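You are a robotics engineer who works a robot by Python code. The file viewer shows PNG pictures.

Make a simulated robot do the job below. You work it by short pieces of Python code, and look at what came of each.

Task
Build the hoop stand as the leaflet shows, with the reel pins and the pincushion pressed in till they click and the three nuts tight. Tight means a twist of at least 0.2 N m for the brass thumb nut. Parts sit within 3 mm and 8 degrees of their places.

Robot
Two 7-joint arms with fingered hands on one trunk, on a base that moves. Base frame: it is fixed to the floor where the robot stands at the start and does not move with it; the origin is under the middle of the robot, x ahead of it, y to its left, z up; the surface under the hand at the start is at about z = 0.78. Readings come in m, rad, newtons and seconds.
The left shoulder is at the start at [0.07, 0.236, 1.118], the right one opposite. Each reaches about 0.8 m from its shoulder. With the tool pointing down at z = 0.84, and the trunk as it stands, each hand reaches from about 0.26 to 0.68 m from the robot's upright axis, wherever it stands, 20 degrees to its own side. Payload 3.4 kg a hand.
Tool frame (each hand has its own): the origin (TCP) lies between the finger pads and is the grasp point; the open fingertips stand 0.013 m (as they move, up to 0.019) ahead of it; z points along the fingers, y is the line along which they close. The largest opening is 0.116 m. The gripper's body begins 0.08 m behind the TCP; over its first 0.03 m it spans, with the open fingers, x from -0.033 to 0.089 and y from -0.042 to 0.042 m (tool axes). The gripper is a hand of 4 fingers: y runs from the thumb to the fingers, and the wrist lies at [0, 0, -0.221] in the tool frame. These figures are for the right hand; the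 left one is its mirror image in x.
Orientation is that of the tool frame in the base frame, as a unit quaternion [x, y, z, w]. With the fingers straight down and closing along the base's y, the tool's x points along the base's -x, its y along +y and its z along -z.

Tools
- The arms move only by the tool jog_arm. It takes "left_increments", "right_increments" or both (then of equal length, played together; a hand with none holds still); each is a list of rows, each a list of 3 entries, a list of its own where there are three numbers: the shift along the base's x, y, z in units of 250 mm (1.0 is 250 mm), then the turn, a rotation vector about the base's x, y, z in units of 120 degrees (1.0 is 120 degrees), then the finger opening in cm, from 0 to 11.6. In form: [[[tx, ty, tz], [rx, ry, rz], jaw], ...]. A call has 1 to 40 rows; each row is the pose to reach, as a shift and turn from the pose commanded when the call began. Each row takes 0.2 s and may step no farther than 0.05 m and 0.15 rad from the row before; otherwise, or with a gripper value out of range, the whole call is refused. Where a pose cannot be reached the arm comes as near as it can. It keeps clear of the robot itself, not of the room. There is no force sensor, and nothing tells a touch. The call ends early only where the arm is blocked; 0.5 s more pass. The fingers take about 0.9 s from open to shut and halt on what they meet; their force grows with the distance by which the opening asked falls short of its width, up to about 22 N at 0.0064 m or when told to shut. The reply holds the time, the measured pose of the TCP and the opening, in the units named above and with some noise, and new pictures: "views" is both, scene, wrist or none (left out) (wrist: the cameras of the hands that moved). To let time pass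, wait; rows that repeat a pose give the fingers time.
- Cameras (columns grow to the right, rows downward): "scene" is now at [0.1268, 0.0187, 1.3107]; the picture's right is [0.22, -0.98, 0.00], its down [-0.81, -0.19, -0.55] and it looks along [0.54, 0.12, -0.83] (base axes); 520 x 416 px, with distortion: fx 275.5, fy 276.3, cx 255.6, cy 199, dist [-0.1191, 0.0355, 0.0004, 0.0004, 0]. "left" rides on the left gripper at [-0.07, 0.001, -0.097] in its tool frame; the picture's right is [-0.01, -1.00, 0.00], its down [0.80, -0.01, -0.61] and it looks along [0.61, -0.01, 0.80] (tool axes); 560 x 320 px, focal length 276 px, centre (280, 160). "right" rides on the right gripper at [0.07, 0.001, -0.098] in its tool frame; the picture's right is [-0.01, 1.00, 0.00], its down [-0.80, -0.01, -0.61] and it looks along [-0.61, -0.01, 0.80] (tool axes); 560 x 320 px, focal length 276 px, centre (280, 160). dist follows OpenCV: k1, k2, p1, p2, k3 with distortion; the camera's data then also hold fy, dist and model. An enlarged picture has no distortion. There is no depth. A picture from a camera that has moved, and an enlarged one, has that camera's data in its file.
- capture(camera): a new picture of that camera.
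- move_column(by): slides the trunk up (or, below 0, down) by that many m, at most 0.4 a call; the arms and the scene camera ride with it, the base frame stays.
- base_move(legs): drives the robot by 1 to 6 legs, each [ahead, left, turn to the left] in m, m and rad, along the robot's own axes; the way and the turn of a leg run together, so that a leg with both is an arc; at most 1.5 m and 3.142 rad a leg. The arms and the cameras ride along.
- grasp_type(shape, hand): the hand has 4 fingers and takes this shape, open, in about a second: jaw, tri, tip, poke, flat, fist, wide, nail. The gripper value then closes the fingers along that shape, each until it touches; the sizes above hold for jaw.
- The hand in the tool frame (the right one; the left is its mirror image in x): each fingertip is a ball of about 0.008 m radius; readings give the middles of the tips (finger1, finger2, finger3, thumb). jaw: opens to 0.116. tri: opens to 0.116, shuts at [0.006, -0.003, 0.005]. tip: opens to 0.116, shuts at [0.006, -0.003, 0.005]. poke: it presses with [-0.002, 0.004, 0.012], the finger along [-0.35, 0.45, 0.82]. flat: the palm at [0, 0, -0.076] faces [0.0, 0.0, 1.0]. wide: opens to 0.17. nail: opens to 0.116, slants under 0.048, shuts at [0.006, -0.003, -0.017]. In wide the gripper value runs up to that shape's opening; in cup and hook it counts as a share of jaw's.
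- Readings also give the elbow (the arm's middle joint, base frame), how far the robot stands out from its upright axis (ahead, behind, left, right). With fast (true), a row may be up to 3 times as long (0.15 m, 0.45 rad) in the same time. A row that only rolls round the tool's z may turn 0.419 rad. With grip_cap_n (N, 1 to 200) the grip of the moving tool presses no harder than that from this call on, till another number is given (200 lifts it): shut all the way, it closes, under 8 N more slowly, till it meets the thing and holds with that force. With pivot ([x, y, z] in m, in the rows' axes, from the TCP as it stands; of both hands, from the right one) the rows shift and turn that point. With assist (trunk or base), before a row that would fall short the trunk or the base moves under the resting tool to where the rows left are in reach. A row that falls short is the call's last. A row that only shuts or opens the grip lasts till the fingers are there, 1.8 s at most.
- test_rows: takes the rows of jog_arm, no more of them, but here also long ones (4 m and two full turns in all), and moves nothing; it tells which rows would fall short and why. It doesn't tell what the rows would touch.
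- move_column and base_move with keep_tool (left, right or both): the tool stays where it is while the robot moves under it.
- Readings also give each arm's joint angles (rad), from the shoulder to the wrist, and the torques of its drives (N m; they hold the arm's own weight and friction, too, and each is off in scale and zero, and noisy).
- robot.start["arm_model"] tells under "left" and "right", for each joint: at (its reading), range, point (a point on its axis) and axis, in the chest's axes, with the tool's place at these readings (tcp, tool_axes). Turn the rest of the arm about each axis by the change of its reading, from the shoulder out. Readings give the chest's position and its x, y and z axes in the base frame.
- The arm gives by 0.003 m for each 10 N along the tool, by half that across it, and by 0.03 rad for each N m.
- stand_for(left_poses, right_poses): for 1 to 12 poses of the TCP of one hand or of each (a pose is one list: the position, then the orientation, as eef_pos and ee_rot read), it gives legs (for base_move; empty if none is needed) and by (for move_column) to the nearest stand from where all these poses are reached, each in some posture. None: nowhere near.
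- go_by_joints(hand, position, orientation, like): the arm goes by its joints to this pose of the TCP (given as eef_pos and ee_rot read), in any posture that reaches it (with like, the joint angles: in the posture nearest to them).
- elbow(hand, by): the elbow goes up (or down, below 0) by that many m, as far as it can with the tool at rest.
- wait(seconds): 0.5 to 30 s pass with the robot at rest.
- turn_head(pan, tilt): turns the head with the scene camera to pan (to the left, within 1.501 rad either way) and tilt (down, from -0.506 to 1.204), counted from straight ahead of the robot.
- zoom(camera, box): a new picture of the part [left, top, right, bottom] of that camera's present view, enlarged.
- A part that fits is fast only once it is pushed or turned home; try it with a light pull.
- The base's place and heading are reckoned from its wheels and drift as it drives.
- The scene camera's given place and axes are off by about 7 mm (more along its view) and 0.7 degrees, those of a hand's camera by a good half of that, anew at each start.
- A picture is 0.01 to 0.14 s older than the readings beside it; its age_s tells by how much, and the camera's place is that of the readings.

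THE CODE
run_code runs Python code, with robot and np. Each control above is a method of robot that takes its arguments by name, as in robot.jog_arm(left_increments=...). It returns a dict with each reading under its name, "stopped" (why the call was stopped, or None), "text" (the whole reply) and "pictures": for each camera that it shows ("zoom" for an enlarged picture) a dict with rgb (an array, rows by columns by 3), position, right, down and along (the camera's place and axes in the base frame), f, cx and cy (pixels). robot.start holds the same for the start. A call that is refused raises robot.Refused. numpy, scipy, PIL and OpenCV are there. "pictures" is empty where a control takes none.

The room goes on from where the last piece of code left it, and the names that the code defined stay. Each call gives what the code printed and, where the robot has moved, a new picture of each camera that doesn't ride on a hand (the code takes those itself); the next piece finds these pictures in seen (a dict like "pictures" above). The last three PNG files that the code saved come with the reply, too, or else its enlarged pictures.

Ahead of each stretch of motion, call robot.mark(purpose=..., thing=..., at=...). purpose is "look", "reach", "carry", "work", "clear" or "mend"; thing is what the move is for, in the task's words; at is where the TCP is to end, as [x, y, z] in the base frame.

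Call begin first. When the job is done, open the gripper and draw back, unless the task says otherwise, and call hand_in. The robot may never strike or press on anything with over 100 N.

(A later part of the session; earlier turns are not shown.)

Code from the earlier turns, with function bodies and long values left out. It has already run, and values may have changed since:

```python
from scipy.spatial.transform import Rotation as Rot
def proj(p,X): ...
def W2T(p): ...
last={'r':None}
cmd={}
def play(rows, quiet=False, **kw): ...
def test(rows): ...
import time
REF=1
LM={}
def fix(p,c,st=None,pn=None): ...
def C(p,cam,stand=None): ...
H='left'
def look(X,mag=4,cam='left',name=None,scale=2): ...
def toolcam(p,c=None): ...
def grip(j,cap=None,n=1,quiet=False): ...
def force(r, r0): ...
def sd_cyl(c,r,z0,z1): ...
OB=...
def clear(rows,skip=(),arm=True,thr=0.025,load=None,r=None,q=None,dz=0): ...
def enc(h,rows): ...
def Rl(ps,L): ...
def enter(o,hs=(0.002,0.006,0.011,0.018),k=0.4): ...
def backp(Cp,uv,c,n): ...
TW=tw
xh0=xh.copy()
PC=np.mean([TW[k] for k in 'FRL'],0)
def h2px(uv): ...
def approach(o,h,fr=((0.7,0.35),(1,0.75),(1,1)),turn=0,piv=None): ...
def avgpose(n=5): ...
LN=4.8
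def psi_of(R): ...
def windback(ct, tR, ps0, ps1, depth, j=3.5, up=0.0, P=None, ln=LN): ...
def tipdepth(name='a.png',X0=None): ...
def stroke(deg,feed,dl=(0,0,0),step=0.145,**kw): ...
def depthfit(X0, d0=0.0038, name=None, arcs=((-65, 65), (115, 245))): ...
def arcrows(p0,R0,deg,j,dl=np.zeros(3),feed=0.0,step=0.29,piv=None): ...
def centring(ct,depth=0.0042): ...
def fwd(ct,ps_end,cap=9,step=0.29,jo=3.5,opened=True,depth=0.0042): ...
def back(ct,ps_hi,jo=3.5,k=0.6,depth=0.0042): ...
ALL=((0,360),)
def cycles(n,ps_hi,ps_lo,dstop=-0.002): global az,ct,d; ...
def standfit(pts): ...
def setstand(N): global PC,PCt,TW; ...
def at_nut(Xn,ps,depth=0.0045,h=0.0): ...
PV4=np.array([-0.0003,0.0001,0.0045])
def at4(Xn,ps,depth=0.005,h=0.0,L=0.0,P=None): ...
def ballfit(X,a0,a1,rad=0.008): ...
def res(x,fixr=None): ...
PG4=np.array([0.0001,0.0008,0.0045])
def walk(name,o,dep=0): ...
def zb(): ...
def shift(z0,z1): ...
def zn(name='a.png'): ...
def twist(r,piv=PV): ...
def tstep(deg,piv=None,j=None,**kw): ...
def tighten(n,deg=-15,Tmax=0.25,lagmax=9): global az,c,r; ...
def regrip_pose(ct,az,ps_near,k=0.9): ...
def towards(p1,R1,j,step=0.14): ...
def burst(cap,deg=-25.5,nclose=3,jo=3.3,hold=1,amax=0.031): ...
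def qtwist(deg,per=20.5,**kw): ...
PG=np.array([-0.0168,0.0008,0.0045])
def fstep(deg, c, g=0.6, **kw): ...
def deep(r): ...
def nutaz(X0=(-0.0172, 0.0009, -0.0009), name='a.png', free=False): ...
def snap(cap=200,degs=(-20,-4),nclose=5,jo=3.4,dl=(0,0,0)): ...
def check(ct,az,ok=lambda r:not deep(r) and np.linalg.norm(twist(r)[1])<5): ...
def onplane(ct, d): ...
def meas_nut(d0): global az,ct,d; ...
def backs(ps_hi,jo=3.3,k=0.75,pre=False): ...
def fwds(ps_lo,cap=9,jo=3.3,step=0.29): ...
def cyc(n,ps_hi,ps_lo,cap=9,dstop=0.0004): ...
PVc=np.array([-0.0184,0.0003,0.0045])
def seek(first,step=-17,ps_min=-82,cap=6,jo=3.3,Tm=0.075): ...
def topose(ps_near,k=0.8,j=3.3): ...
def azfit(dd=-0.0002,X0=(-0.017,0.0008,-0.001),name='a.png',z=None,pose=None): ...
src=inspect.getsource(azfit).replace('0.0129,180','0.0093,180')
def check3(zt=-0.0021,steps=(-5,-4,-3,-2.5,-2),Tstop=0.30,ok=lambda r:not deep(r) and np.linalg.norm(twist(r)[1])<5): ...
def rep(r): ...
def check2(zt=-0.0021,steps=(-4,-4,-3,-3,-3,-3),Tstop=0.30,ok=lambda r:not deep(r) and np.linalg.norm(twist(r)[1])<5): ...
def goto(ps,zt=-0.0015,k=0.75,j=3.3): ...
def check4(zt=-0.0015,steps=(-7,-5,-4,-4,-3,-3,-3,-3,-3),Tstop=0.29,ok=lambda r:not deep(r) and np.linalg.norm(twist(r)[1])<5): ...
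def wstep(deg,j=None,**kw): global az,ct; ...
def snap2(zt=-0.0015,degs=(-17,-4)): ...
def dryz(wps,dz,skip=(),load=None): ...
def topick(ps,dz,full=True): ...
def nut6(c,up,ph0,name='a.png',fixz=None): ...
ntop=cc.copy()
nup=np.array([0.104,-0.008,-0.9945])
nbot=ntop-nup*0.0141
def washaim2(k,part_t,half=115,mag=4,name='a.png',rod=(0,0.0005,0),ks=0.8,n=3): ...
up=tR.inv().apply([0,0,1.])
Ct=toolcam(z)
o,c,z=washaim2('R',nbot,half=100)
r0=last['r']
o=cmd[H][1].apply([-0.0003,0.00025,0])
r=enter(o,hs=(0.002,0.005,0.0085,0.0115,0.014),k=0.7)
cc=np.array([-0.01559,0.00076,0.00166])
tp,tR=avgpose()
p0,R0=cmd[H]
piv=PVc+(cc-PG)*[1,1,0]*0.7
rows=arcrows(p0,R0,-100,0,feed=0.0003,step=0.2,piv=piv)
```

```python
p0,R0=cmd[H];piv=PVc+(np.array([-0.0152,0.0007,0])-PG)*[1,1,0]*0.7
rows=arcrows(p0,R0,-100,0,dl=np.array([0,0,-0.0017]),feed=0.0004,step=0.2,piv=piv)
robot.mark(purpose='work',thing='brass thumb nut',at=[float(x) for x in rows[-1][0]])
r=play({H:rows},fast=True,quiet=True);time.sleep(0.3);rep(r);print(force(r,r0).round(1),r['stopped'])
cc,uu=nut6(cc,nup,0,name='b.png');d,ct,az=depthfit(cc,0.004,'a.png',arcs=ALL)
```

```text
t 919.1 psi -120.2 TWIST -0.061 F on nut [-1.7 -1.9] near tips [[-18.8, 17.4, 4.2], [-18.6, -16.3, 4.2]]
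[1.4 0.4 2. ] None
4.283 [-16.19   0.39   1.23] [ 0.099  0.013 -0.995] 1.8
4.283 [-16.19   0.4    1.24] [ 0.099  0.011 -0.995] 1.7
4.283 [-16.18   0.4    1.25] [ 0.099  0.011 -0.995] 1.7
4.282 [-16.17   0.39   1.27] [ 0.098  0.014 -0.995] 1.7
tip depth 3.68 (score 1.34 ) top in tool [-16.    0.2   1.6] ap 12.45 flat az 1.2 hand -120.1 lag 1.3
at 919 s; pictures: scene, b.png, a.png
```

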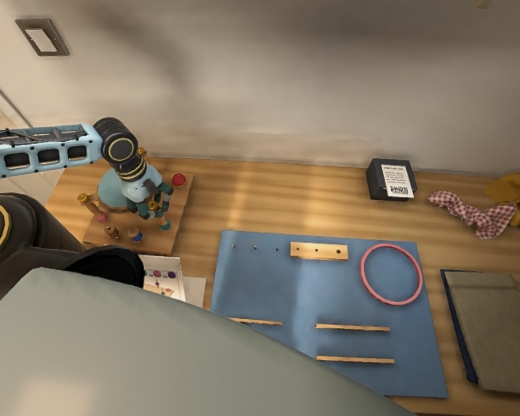

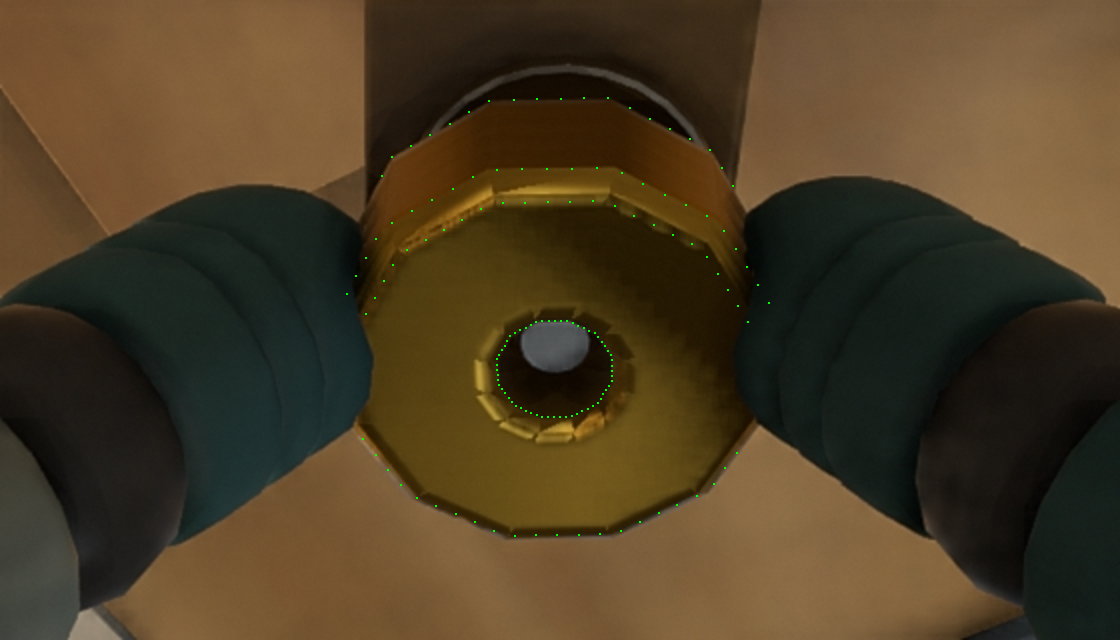

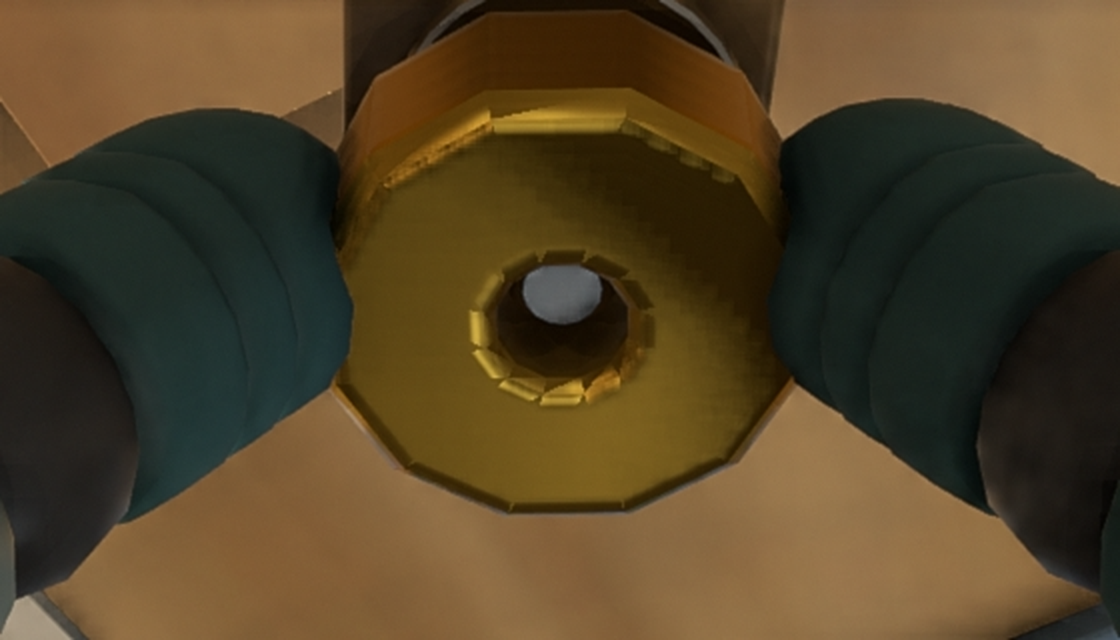

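```python
print(PG4,PV4)
OB['nutR']=sd_cyl(W2T(TW['R'])[:2],0.013,0.9085,0.9225)
Xn=np.r_[LM['tipR'][:2],0.9187]
for j in (0,1.2,1.6,2.2):
    rows=[at4(Xn,ps,0.005)+(j,) for ps in np.arange(-120,212,20)]
    print(j,end=' ');q=clear(rows,skip=('rodR','wR','nutR'),thr=0.02)
def tocage(ct,jo=1.5,ps_hi=211):
    p0,R0=cmd[H];ps=psi_of(R0);Xc=p0+R0.apply(ct-(PG-PVc)*[1,1,0])       # nut top in the commanded frame
    R1=Rl(ps,0);piv=PG4-(PG-PVc)*[1,1,0]*0.7;p1=Xc-[0,0,0.005]-R1.apply(piv);rv=(R1*R0.inv()).as_rotvec()
    rows=[(p0,R0,3.3)]+[(p0+(p1-p0)*k,Rot.from_rotvec(rv*k)*R0,j) for k,j in ((0.3,3.3),(0.7,3.2),(1,2.6))]
    return rows+arcrows(p1,R1,(ps_hi-ps)%360,jo,piv=piv,step=0.40),piv
rows,PV4c=tocage(np.array([-0.0161,0.0003,0.0014]));print(PV4c)
q=clear(rows,skip=('rodR','wR','nutR'),thr=0.02);print(robot.test_rows(left_increments=enc(H,rows))['text'][:100])
```

```text
[0.0001 0.0008 0.0045] [-0.0003  0.0001  0.0045]
0 17 rows; earR 3mm(f-1-1,0), flange 7mm(f-1-1,1), spR 9mm(f11,9), hoop 10mm(f1-1,7)
   ik err 0.0 joint margin 0.16 end q [ 1.73  1.8  -2.27  2.09  1.25 -1.13  2.73] elbow [0.426  0.347  1.2783]
1.2 17 rows; earR 3mm(f-1-1,1), flange 5mm(f1-1,7), hoop 6mm(f-1-1,2), spR 10mm(f11,10)
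   ik err 0.0 joint margin 0.16 end q [ 1.73  1.8  -2.27  2.09  1.25 -1.13  2.73] elbow [0.426  0.347  1.2783]
1.6 17 rows; earR 3mm(f-1-1,1), flange 5mm(f-1-1,2), hoop 5mm(f-1-1,2), spR 11mm(f11,10)
   ik err 0.0 joint margin 0.16 end q [ 1.73  1.8  -2.27  2.09  1.25 -1.13  2.73] elbow [0.426  0.347  1.2783]
2.2 17 rows; earR 3mm(f-1-1,1), hoop 4mm(f-1-1,2), flange 4mm(f-1-1,2), spR 12mm(f11,10)
   ik err 0.0 joint margin 0.16 end q [ 1.73  1.8  -2.27  2.09  1.25 -1.13  2.73] elbow [0.426  0.347  1.2783]
[-0.001   0.0005  0.0045]
20 rows; hoop 7mm(f1-1,10), earR 7mm(f-1-1,4), flange 8mm(f1-1,10), spR 14mm(f-11,19)
   ik err 0.0 joint margin 0.08 end q [ 1.74  1.81 -2.27  2.1   1.25 -1.15  2.92] elbow [0.4234 0.3477 1.2773]
every row is in reach
left fingertips at the last pose, as now bent (base frame): [[0.556, 0.371, 0.
at 919 s; pictures: scene
```

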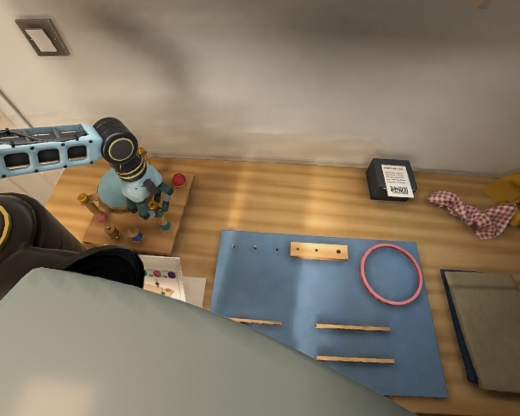

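```python
srcaz=src.replace("box=[200,62,360,154]","box=([200,62,360,154] if X0[0]<-0.008 else [200,106,360,198])");exec(srcaz)
rows,_=tocage(np.array([-0.0161,0.0003,0.0014]),jo=1.7,ps_hi=206);PV4c=np.array([-0.0007,0.0003,0.0045])
robot.mark(purpose='work',thing='brass thumb nut',at=[float(x) for x in rows[-1][0]])
r=play({H:rows[:1]},grip_cap_n=9,quiet=True);r=play({H:rows[1:]},fast=True);time.sleep(0.4)
X4=np.array([0.0003,0.0008,-0.0005])
ct,az=azfit(0.0037,X4,'a.png');d,_,_=depthfit(ct,0.0037,None,arcs=ALL)
```

```text
t=924.9 stop=None left p=[0.5573 0.3475 0.9214] err_mm=[ 1.7491  2.5156 -0.8802] rot_err_deg=[-0.08  0.21  0.12] w=0.0164
   q=[1.6, 1.805, -2.14, 2.11, 1.271, -1.121, 2.84] tq=[2.79, -0.55, 5.01, 1.01, -0.04, -0.02, 0.0] elbowT=[0.4266 0.3487 1.2835] chest=[0.2079, -0.04, 1.2988]
nut top in tool [ 0.9  0.1 -2.3] flat az 1.3 hand -153.9 lag 5.2 score 3.44 range off 0.3
tip depth 3.9 (score 0.52 ) top in tool [ 1.1  0.1 -1.9] ap 12.45 flat az 0.9 hand -153.9 lag 4.8
at 925 s; pictures: scene, a.png
```

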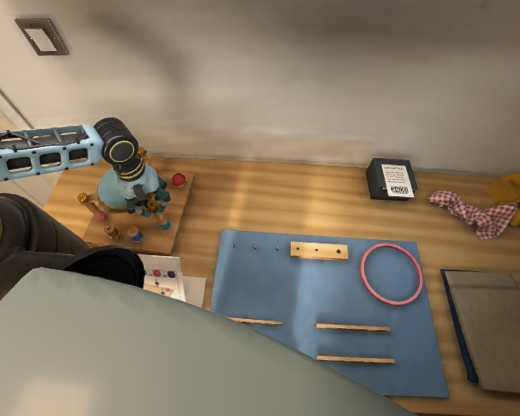

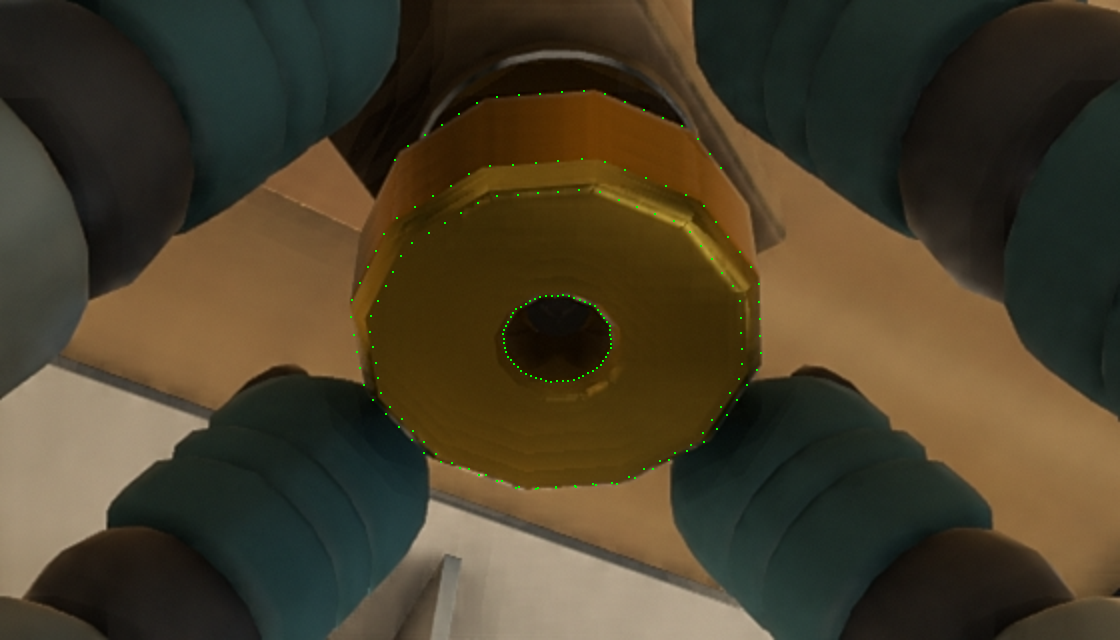

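```python
def dl4(ct,zt=-0.0009): return cmd[H][1].apply(ct-[0.0002,0.0008,zt])
def fwd4(ps_lo=-120,cap=9,jo=1.7,step=0.33,k=0.7):
    p0,R0=cmd[H];dl=dl4(ct)*k;deg=-((psi_of(R0)-ps_lo)%360);p0=p0+dl
    rows=[(p0,R0,0)]*2+arcrows(p0,R0,deg,0,feed=abs(deg)/360*0.0008,piv=PV4c,step=step)
    robot.mark(purpose='work',thing='brass thumb nut',at=[float(x) for x in rows[-1][0]])
    r=play({H:rows},fast=True,grip_cap_n=cap,quiet=True);T,F,_=twist(r,PV4c);print('t',r['time_s'],'turned',round(deg),'TWIST',T,'F',F,(np.array(r['left_fingertips'])*1000).round(1).tolist(),r['stopped'])
    grip(jo,quiet=True);return r
def back4(ps_hi=206,jo=1.7,k=0.7):
    p0,R0=cmd[H];rows=arcrows(p0,R0,(ps_hi-psi_of(R0))%360,jo,dl4(ct)*k,piv=PV4c,step=0.42)
    robot.mark(purpose='work',thing='brass thumb nut',at=[float(x) for x in rows[-1][0]])
    r=play({H:rows},fast=True,quiet=True);time.sleep(0.3);return r
def meas4(d0):
    global ct,az,d
    ct,az=azfit(d0,X4,'a.png');d,_,_=depthfit(ct,d0,None,arcs=ALL)
ct=np.array([0.001,0.0001,-0.0021]);r=fwd4();meas4(0.003)
```

```text
t 929.7 turned -326 TWIST -0.069 F [ 1.1 -3.9] [[-18.9, 4.9, 4.4], [18.9, 2.1, 3.4], [19.6, -4.6, 4.1], [-18.5, -2.2, 2.5]] None
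nut top in tool [-0.6  1.8  0.7] flat az 15.9 hand -120.1 lag -14.0 score 3.63 range off -0.8
tip depth 2.86 (score 1.48 ) top in tool [-0.8  1.7  0.4] ap 12.62 flat az 15.7 hand -120.1 lag -14.2
at 931 s; pictures: scene, a.png
```

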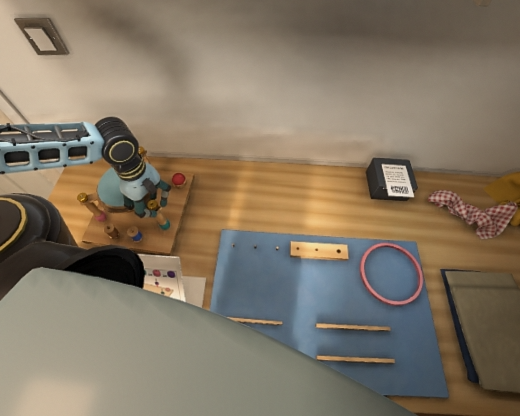

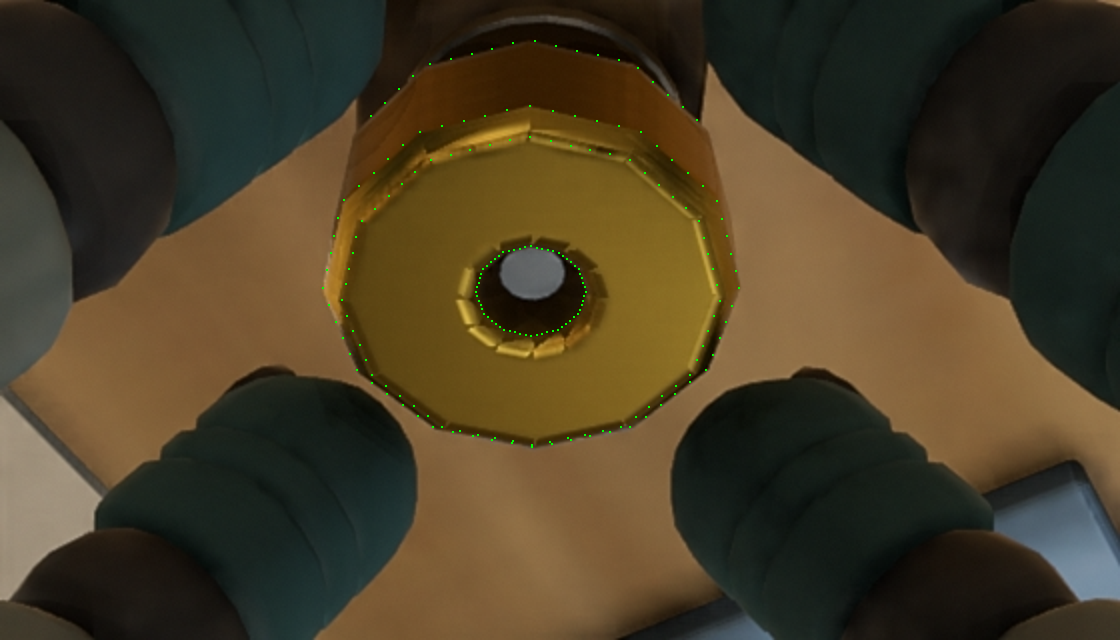

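```python
AR=-404.2
def dl4(ct,zt=-0.0007): return cmd[H][1].apply((ct-[0.0002,0.0008,zt])*[1,1,0.6])
for i in range(3):
    r=back4(k=0.45);meas4(d);l0=(az-psi_of(cmd[H][1]))%30
    if r['stopped'] or np.linalg.norm(ct[:2]-[0.0002,0.0008])>0.003: break
    r=fwd4(k=0.55);meas4(d-0.0007);sl=((az-psi_of(cmd[H][1]))-l0+6)%30-6;AR+=-326+sl;print('slip',round(sl,1),'A',round(AR,1),AR%30)
    if r['stopped'] or np.linalg.norm(twist(r,PV4c)[1])>6: break
```

```text
nut top in tool [ 0.2  1.  -0.9] flat az 15.5 hand -154.0 lag -10.6 score 3.49 range off -0.6
tip depth 3.03 (score 0.61 ) top in tool [ 0.1  1.  -1. ] ap 12.57 flat az 15.4 hand -154.0 lag -10.7
t 939.5 turned -326 TWIST -0.03 F [-0.2  0.7] [[-19.9, 7.4, 5.6], [18.8, 4.3, 4.8], [19.2, -6.5, 5.6], [-19.4, -4.2, 4.2]] None
nut top in tool [ 0.6  0.7 -0.7] flat az 2.3 hand -119.9 lag 2.2 score 3.6 range off 0.1
tip depth 2.03 (score 1.56 ) top in tool [ 0.7  0.7 -0.6] ap 12.51 flat az 2.4 hand -119.9 lag 2.3
slip 12.8 A -717.4 2.6168842246949
nut top in tool [-0.9  1.4 -0.7] flat az 1.3 hand -154.1 lag 5.5 score 3.53 range off -0.7
tip depth 2.12 (score 0.93 ) top in tool [-1.   1.3 -0.8] ap 12.58 flat az 2.2 hand -154.1 lag 6.3
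t 949.2 turned -326 TWIST -0.061 F [-1.6 -1.4] [[-18.8, 5.3, 4.4], [18.1, 6.3, 3.7], [19.6, -6.0, 3.9], [-19.4, -1.8, 3.1]] None
nut top in tool [0.8 0.5 0.2] flat az 6.5 hand -120.1 lag 6.6 score 3.64 range off -0.9
tip depth 1.19 (score 1.56 ) top in tool [0.6 0.5 0. ] ap 12.61 flat az 6.7 hand -120.1 lag 6.8
slip 1.1 A -1042.2 7.764303770446759
nut top in tool [ 0.8  1.2 -1.4] flat az 6.5 hand -153.9 lag 10.4 score 3.45 range off -1.1
tip depth 1.27 (score 1.1 ) top in tool [ 0.6  1.1 -1.6] ap 12.6 flat az 6.7 hand -153.9 lag 10.6
t 959.1 turned -326 TWIST 0.01 F [-0.5  0.4] [[-18.7, 4.2, 4.2], [19.0, 4.7, 4.1], [18.7, -2.6, 3.9], [-18.5, -2.6, 4.4]] None
nut top in tool [ 1.1  1.9 -2.3] flat az 7.8 hand -119.9 lag 7.6 score 2.31 range off 0.4
tip depth 0.39 (score 1.55 ) top in tool [ 0.4  0.6 -1.9] ap 12.44 flat az 9.8 hand -119.9 lag 9.7
slip -2.7 A -1371.0 9.043796555165272
at 960 s; pictures: scene, a.png
```

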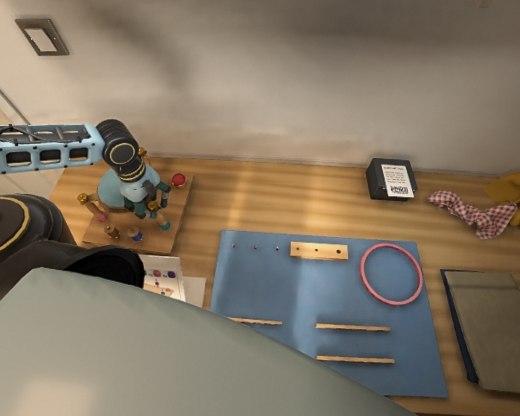

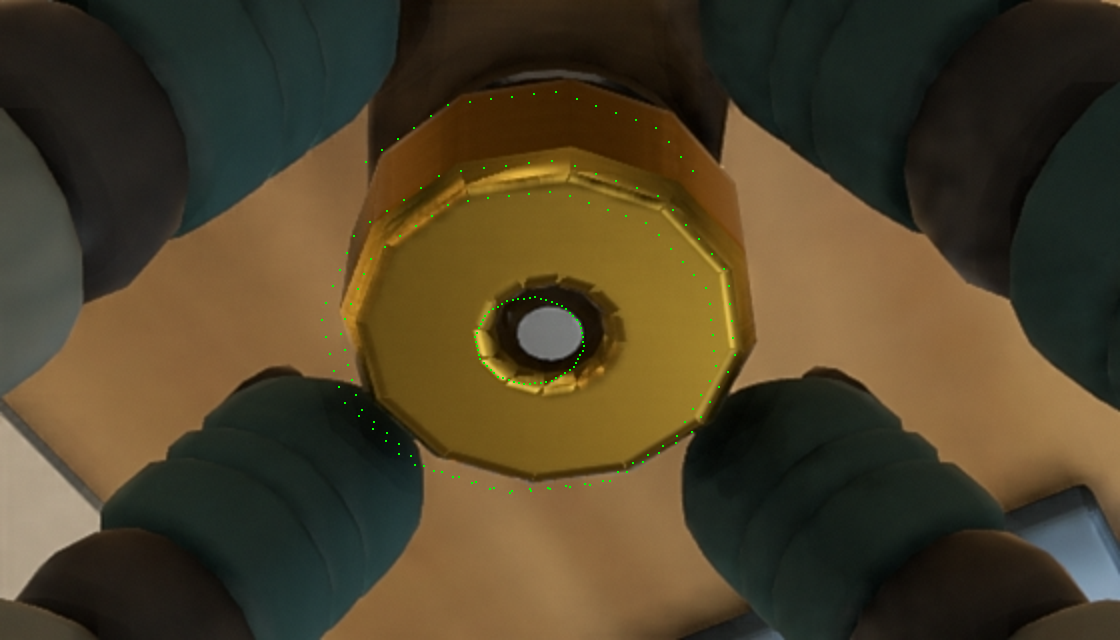

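```python
ct=np.array([0.0004,0.0006,-0.0019]);az=9.8
r=back4(k=0.45);meas4(d)
r=fwd4(ps_lo=-32,k=0.55);meas4(0.0)
```

```text
nut top in tool [ 0.9  0.8 -0.2] flat az 10.2 hand -153.9 lag 14.1 score 3.26 range off -0.7
tip depth 0.44 (score 1.21 ) top in tool [ 0.7  0.8 -0.4] ap 12.58 flat az 9.8 hand -153.9 lag 13.7
t 968.1 turned -238 TWIST -0.02 F [ 0.6 -0.2] [[-18.0, 7.4, 4.1], [18.5, 2.0, 2.7], [19.1, -6.0, 6.1], [-18.8, -1.9, 3.3]] None
nut top in tool [ 0.8  0.2 -0.4] flat az 16.0 hand -32.0 lag -12.0 score 3.44 range off -0.4
tip depth 0.07 (score 1.47 ) top in tool [ 0.9  0.2 -0.3] ap 12.51 flat az 16.0 hand -32.0 lag -12.0
at 969 s; pictures: scene, a.png
```

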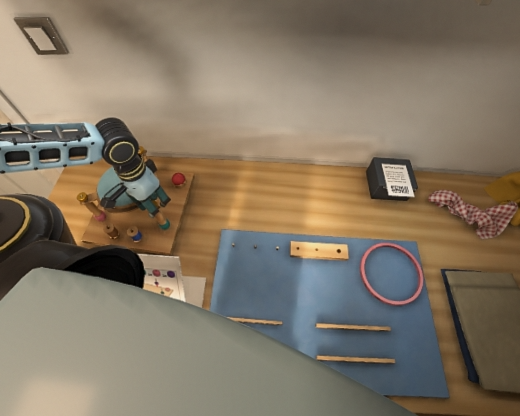

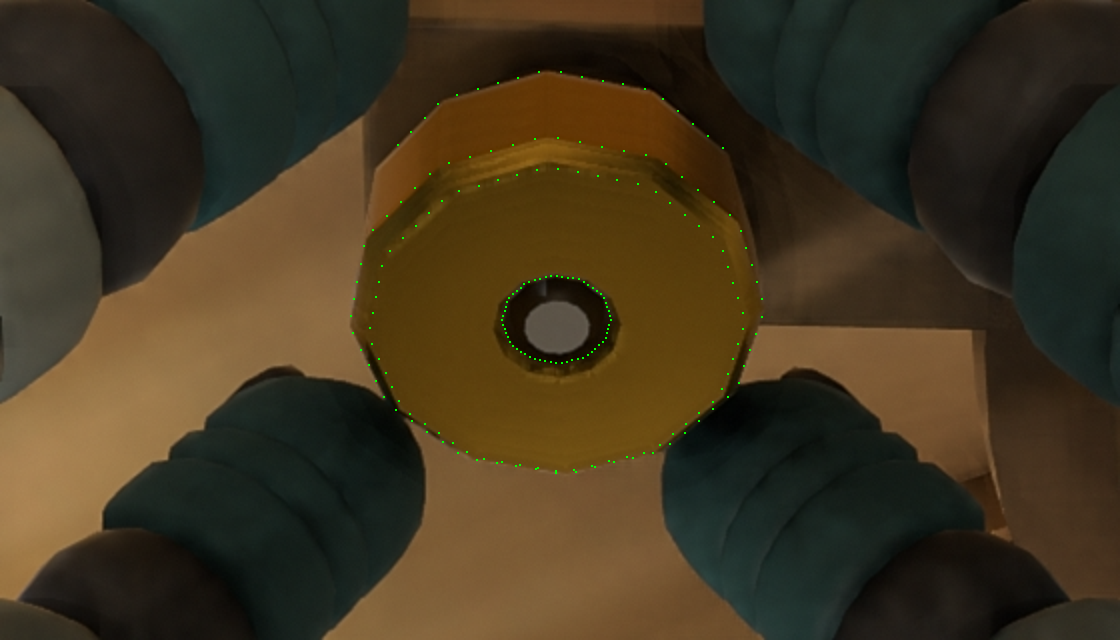

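```python
OB['nutR']=sd_cyl(W2T(TW['R'])[:2],0.013,0.9085,0.9187)
p0,R0=cmd[H];Xc=p0+R0.apply(ct-(PG4-PV4c)*[1,1,0]);ps=-20;R1=Rl(ps,LN);p1=Xc-[0,0,0.0061]-R1.apply(PVc);rv=(R1*R0.inv()).as_rotvec()
rows=[(p0+(p1-p0)*k,Rot.from_rotvec(rv*k)*R0,j) for k,j in ((0.0,3.0),(0.25,3.3),(0.6,3.3),(0.9,3.3),(1,3.3))]
q=clear(rows,skip=('rodR','wR'),thr=0.02)
ps=-26;R1=Rl(ps,LN);p1=Xc-[0,0,0.0061]-R1.apply(PVc);rv=(R1*R0.inv()).as_rotvec()
rows=[(p0+(p1-p0)*k,Rot.from_rotvec(rv*k)*R0,j) for k,j in ((0.0,3.0),(0.25,3.3),(0.6,3.3),(0.9,3.3),(1,3.3))]
q=clear(rows,skip=('rodR','wR'),thr=0.02)
robot.mark(purpose='work',thing='brass thumb nut',at=[float(x) for x in p1])
r=play({H:rows},quiet=True);time.sleep(0.5);ct,az=azfit(0.0);d,_,_=depthfit(ct,0.0,None,arcs=ALL)
```

```text
5 rows; nutR 2mm(f-1-1,4), earR 3mm(f-1-1,4), hoop 6mm(f1-1,4), flange 6mm(f-1-1,4), spR 11mm(f-1-1,4)
   ik err 0.0 joint margin 0.4 end q [ 1.28  1.77 -1.86  2.11  1.26 -0.98 -1.06] elbow [0.4367 0.345  1.2974]
5 rows; nutR 2mm(f-1-1,4), earR 3mm(f-1-1,4), flange 6mm(f-1-1,4), hoop 7mm(f-1-1,4), spR 11mm(f-1-1,4)
   ik err 0.0 joint margin 0.4 end q [ 1.28  1.77 -1.86  2.11  1.27 -0.97 -1.17] elbow [0.4368 0.3449 1.2975]
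nut top in tool [-17.3   0.3  -1.5] flat az 16.2 hand -26.1 lag 12.2 score 3.42 range off -0.1
tip depth 0.09 (score 1.49 ) top in tool [-17.3   0.2  -1.4] ap 12.52 flat az 16.6 hand -26.1 lag 12.6
at 971 s; pictures: scene, a.png
```

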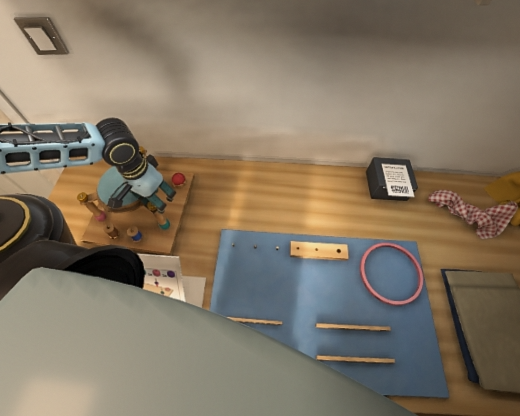

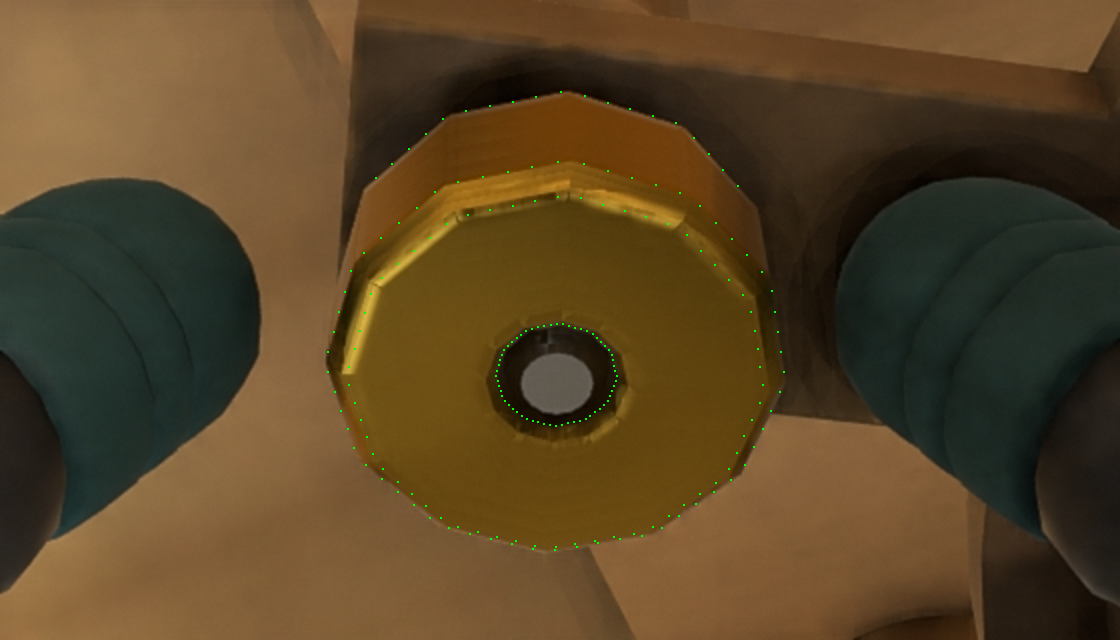

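```python
def seek2(step=-16,ps_min=-121,Tm=0.085,first=None):
    p0,R0=cmd[H];robot.mark(purpose='work',thing='brass thumb nut',at=[float(x) for x in p0])
    r=play({H:[(p0,R0,0)]*5},grip_cap_n=9,quiet=True);rep(r);n=0
    while np.linalg.norm(twist(r)[1])<4.5:
        room=(psi_of(cmd[H][1])-ps_min+20)%360-20
        if room<4: break
        r=tstep(max(first if (first and n==0) else step,-room),piv=PVc);n+=1
        if abs(twist(r)[0])>Tm: break
    return r
r=seek2()
if deep(r) or abs(twist(r)[0])<0.085 or np.linalg.norm(twist(r)[1])>4: grip(3.3,quiet=True);print('opened')
ct,az=azfit(-0.0001)
```

```text
t 973.5 psi -26.0 TWIST 0.012 F on nut [1.7 0.4] near tips [[-19.3, 13.7, 4.1], [-17.7, -15.2, 2.8]]
t 974.5 psi -42.1 TWIST 0.031 F on nut [0.9 1.3] near tips [[-18.8, 14.8, 5.6], [-17.9, -14.2, 3.4]]
t 975.4 psi -58.1 TWIST -0.061 F on nut [ 1.6 -0.6] near tips [[-19.2, 14.3, 3.7], [-17.9, -14.2, 3.4]]
t 976.3 psi -74.3 TWIST -0.008 F on nut [ 1.5 -1.1] near tips [[-18.7, 14.4, 4.8], [-17.6, -15.8, 3.4]]
t 977.2 psi -90.0 TWIST -0.035 F on nut [ 2.3 -0.1] near tips [[-18.7, 14.7, 5.3], [-18.3, -15.7, 3.1]]
t 978.1 psi -105.8 TWIST -0.053 F on nut [ 1.9 -0.3] near tips [[-18.7, 14.7, 5.3], [-18.0, -13.6, 2.9]]
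t 979.0 psi -120.8 TWIST -0.026 F on nut [ 2.  -0.9] near tips [[-18.7, 14.7, 5.3], [-18.6, -15.2, 2.8]]
opened
nut top in tool [-15.4   2.9  -1.4] flat az 3.6 hand -120.9 lag 4.4 score 2.11 range off -0.3
at 981 s; pictures: scene, a.png
```

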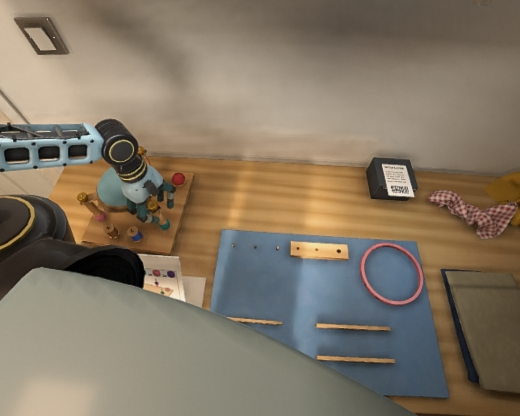

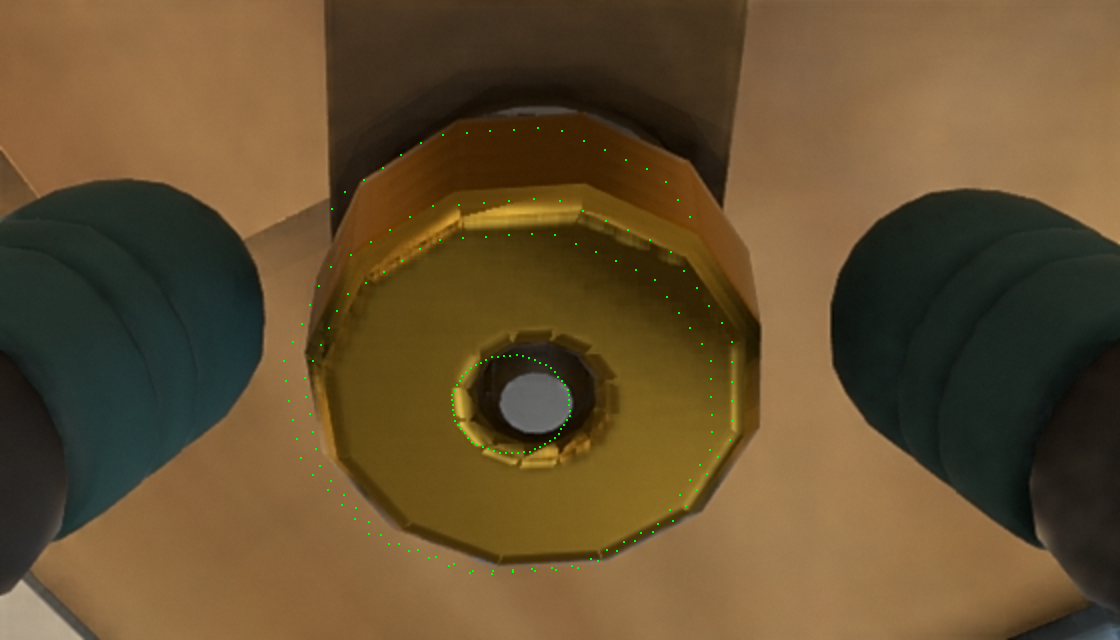

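```python
srcaz2=srcaz.replace("best=max(([0,0,p_,0] for p_ in np.arange(0,30,2.)),key=sc)","best=max(([a_,b_,p_,0] for p_ in np.arange(0,30,4.) for a_ in np.arange(-1.8,1.9,0.45) for b_ in np.arange(-1.8,1.9,0.45)),key=sc)");exec(srcaz2)
ct,az=azfit(-0.0001);d,_,_=depthfit(ct,0.0,None,arcs=ALL)
```

```text
nut top in tool [-16.2   1.5  -1.5] flat az 3.0 hand -120.9 lag 3.9 score 3.37 range off -1.3
tip depth -0.09 (score 1.48 ) top in tool [-16.5   1.4  -1.9] ap 12.66 flat az 3.5 hand -120.9 lag 4.4
at 981 s; pictures: a.png
```

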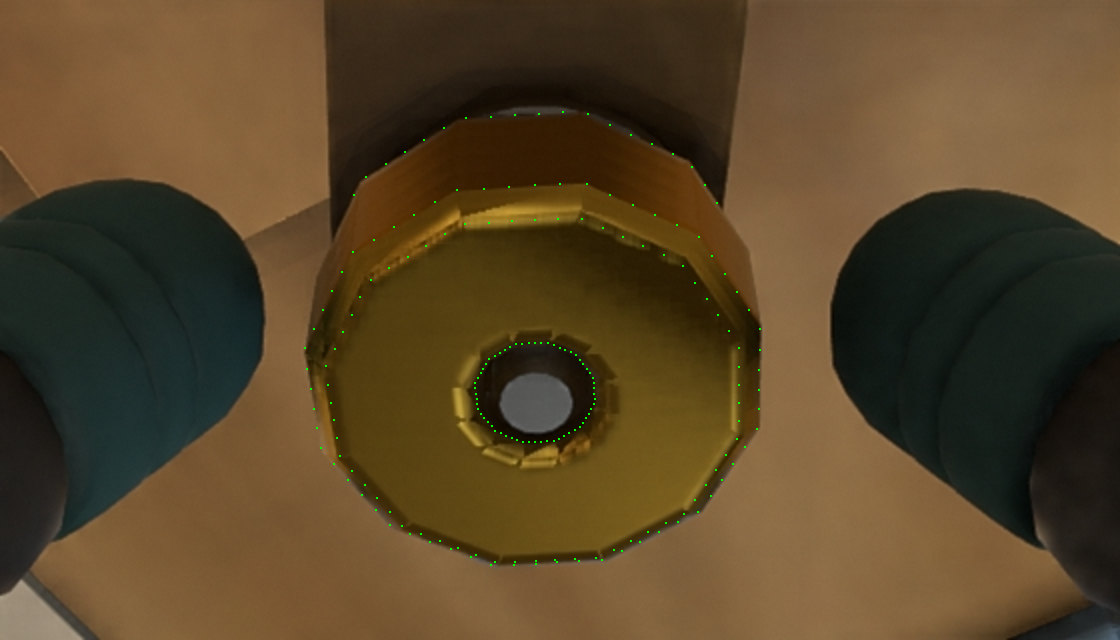

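```python
r=goto(-27.0,k=0.6,j=3.3);ct,az=azfit(-0.0001)
```

```text
nut top in tool [-15.9   1.1  -0.6] flat az 3.2 hand -27.0 lag 0.2 score 3.44 range off -0.6
at 983 s; pictures: scene, a.png
```

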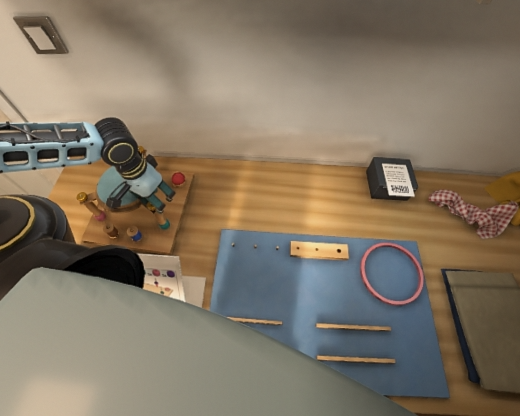

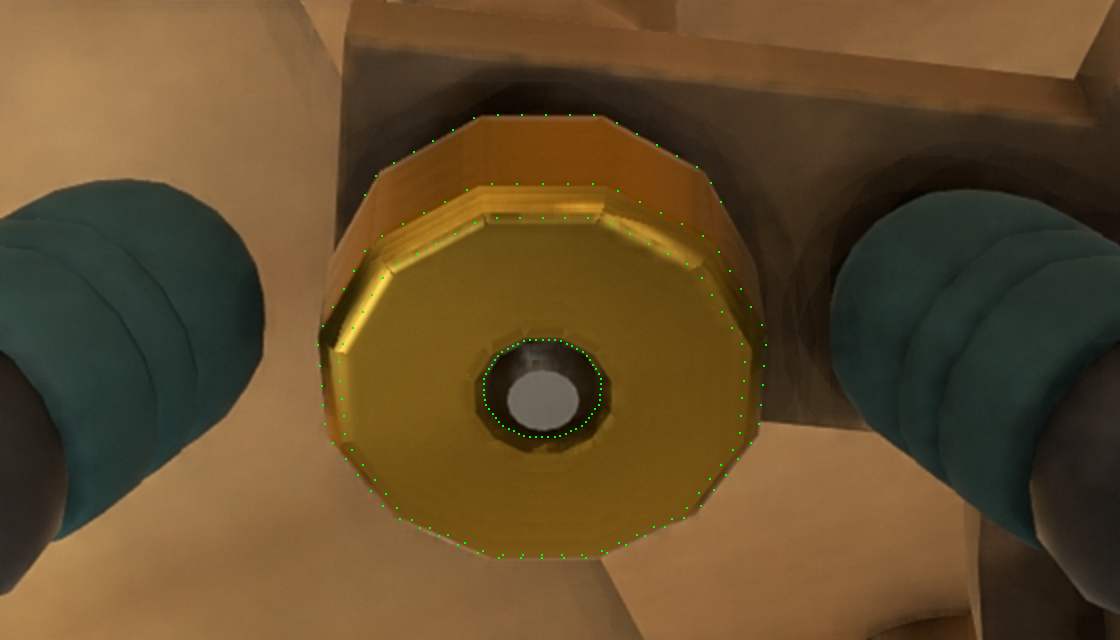

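```python
p0,R0=cmd[H];e=R0.apply(ct-[-0.0170,0.0008,-0.0015])*0.6
robot.mark(purpose='work',thing='brass thumb nut',at=[float(x) for x in p0+e]);play({H:[(p0+e,R0,3.2)]},quiet=True) if False else None
cmd_=cmd[H]
r=play({H:[(p0+e,R0,0)]*5},grip_cap_n=9,quiet=True);rep(r)
while np.linalg.norm(twist(r)[1])<4.5 and psi_of(cmd[H][1])>-110:
    r=tstep(-12,piv=PVc)
    if abs(twist(r)[0])>0.085: break
if deep(r) or abs(twist(r)[0])<0.085 or np.linalg.norm(twist(r)[1])>4: grip(3.3,quiet=True);print('opened')
ct,az=azfit(-0.0001)
```

```text
t 984.8 psi -27.0 TWIST 0.016 F on nut [-1.1  0.9] near tips [[-19.5, 15.6, 3.6], [-17.7, -16.7, 3.9]]
t 985.9 psi -39.1 TWIST -0.105 F on nut [-4.4  3.8] near tips [[-18.6, 13.8, 2.7], [-18.6, -15.0, 3.6]]
opened
nut top in tool [-18.    1.   -0.8] flat az 24.8 hand -39.1 lag 4.0 score 3.34 range off -0.6
at 987 s; pictures: scene, a.png
```

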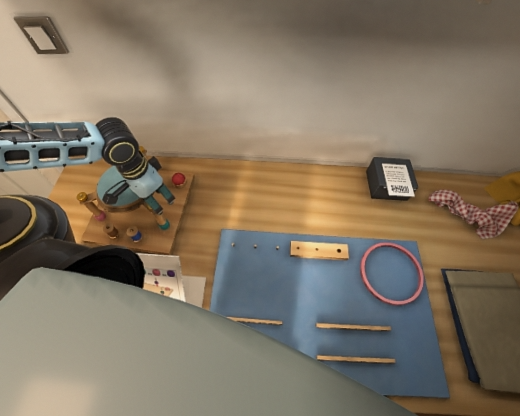

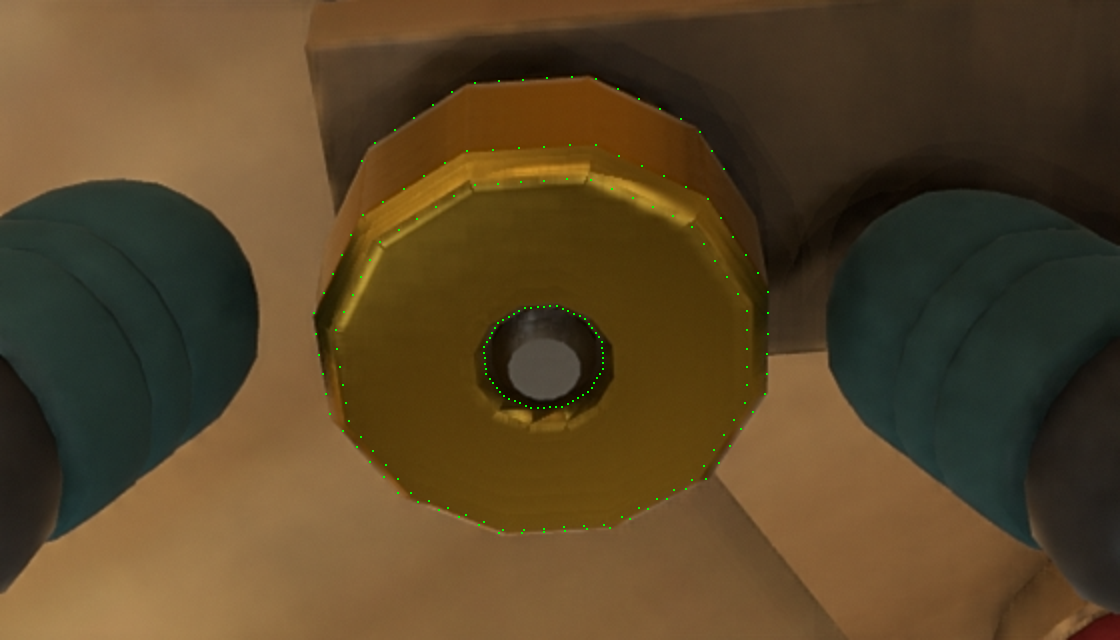

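```python
r=goto(-67.0,k=0.6,j=3.3);ct,az=azfit(-0.0001,name=None)
az0=az;T=check4(steps=(-8,-6,-5,-4,-3,-3,-3,-3),Tstop=0.27);time.sleep(0.2);ct,az=azfit();print('T',T,'advance',(az0-az+6)%30-6)
```

```text
nut top in tool [-17.3   1.9  -2.5] flat az 24.5 hand -67.1 lag 1.6 score 3.29 range off -0.6
t 990.6 psi -67.2 TWIST -0.028 F on nut [-0.8  3.4] near tips [[-19.4, 15.6, 4.9], [-19.3, -18.7, 5.0]]
t 991.4 psi -75.2 TWIST -0.049 F on nut [0.3 6.8] near tips [[-18.5, 13.7, 4.1], [-17.1, -11.9, 3.0]]
t 992.8 psi -75.2 TWIST -0.005 F on nut [ 0.3 -0.2] near tips [[-19.6, 24.3, 4.1], [-18.2, -25.0, 4.4]]
nut top in tool [-22.1   0.7  -0.7] flat az 13.5 hand -75.2 lag -1.3 score 1.24 range off -0.2
T -0.049 advance 10.950398622922808
at 993 s; pictures: scene, a.png
```

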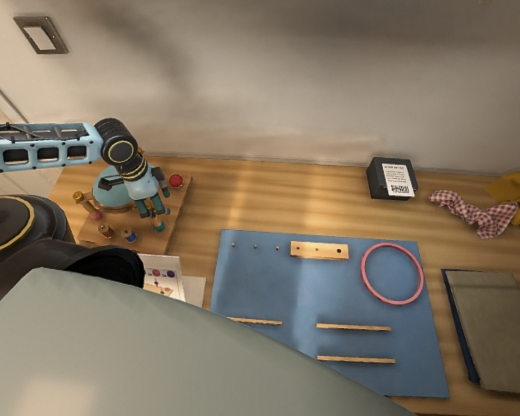

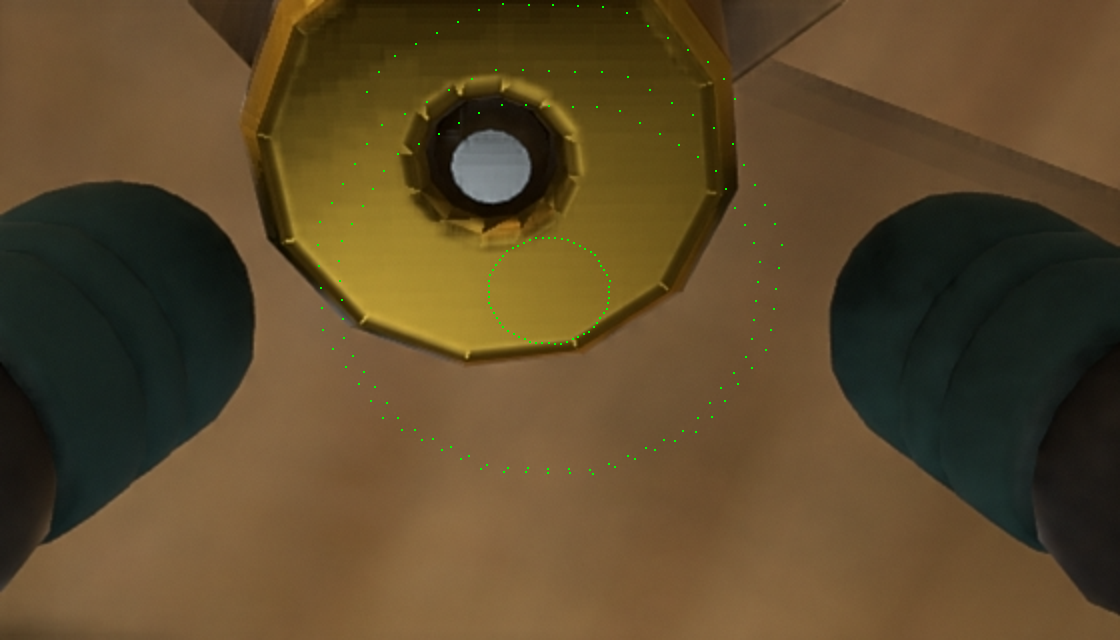

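```python
zS=look(PC-[0,0,.02],3,'scene','b.png');Cs=fix(C(zS,'scene',REF),np.zeros(6),None,xh0[12:18])
for k in 'FRL': print(k,np.round(np.array(proj(Cs,TW[k]))*2+0.5,1))
srcaz3=srcaz2.replace("box=([200,62,360,154] if X0[0]<-0.008 else [200,106,360,198])","box=([200,30,360,122] if X0[0]<-0.024 else [200,62,360,154] if X0[0]<-0.008 else [200,106,360,198])");exec(srcaz3)
ct,az=azfit(-0.0002,(-0.030,0.0035,-0.002))
tp,tR=avgpose();print(W2T(tp+tR.apply(ct)).round(4),W2T(TW['R']).round(4))
```

```text
F [619.6 216.4]
R [697.4 523.3]
L [272.9 477. ]
nut top in tool [-30.2   3.7  -1.4] flat az 21.9 hand -75.2 lag 7.0 score 3.21 range off -1.0
[0.6269 0.1834 0.9185] [0.6316 0.1709 0.9187]
at 993 s; pictures: b.png, a.png
```

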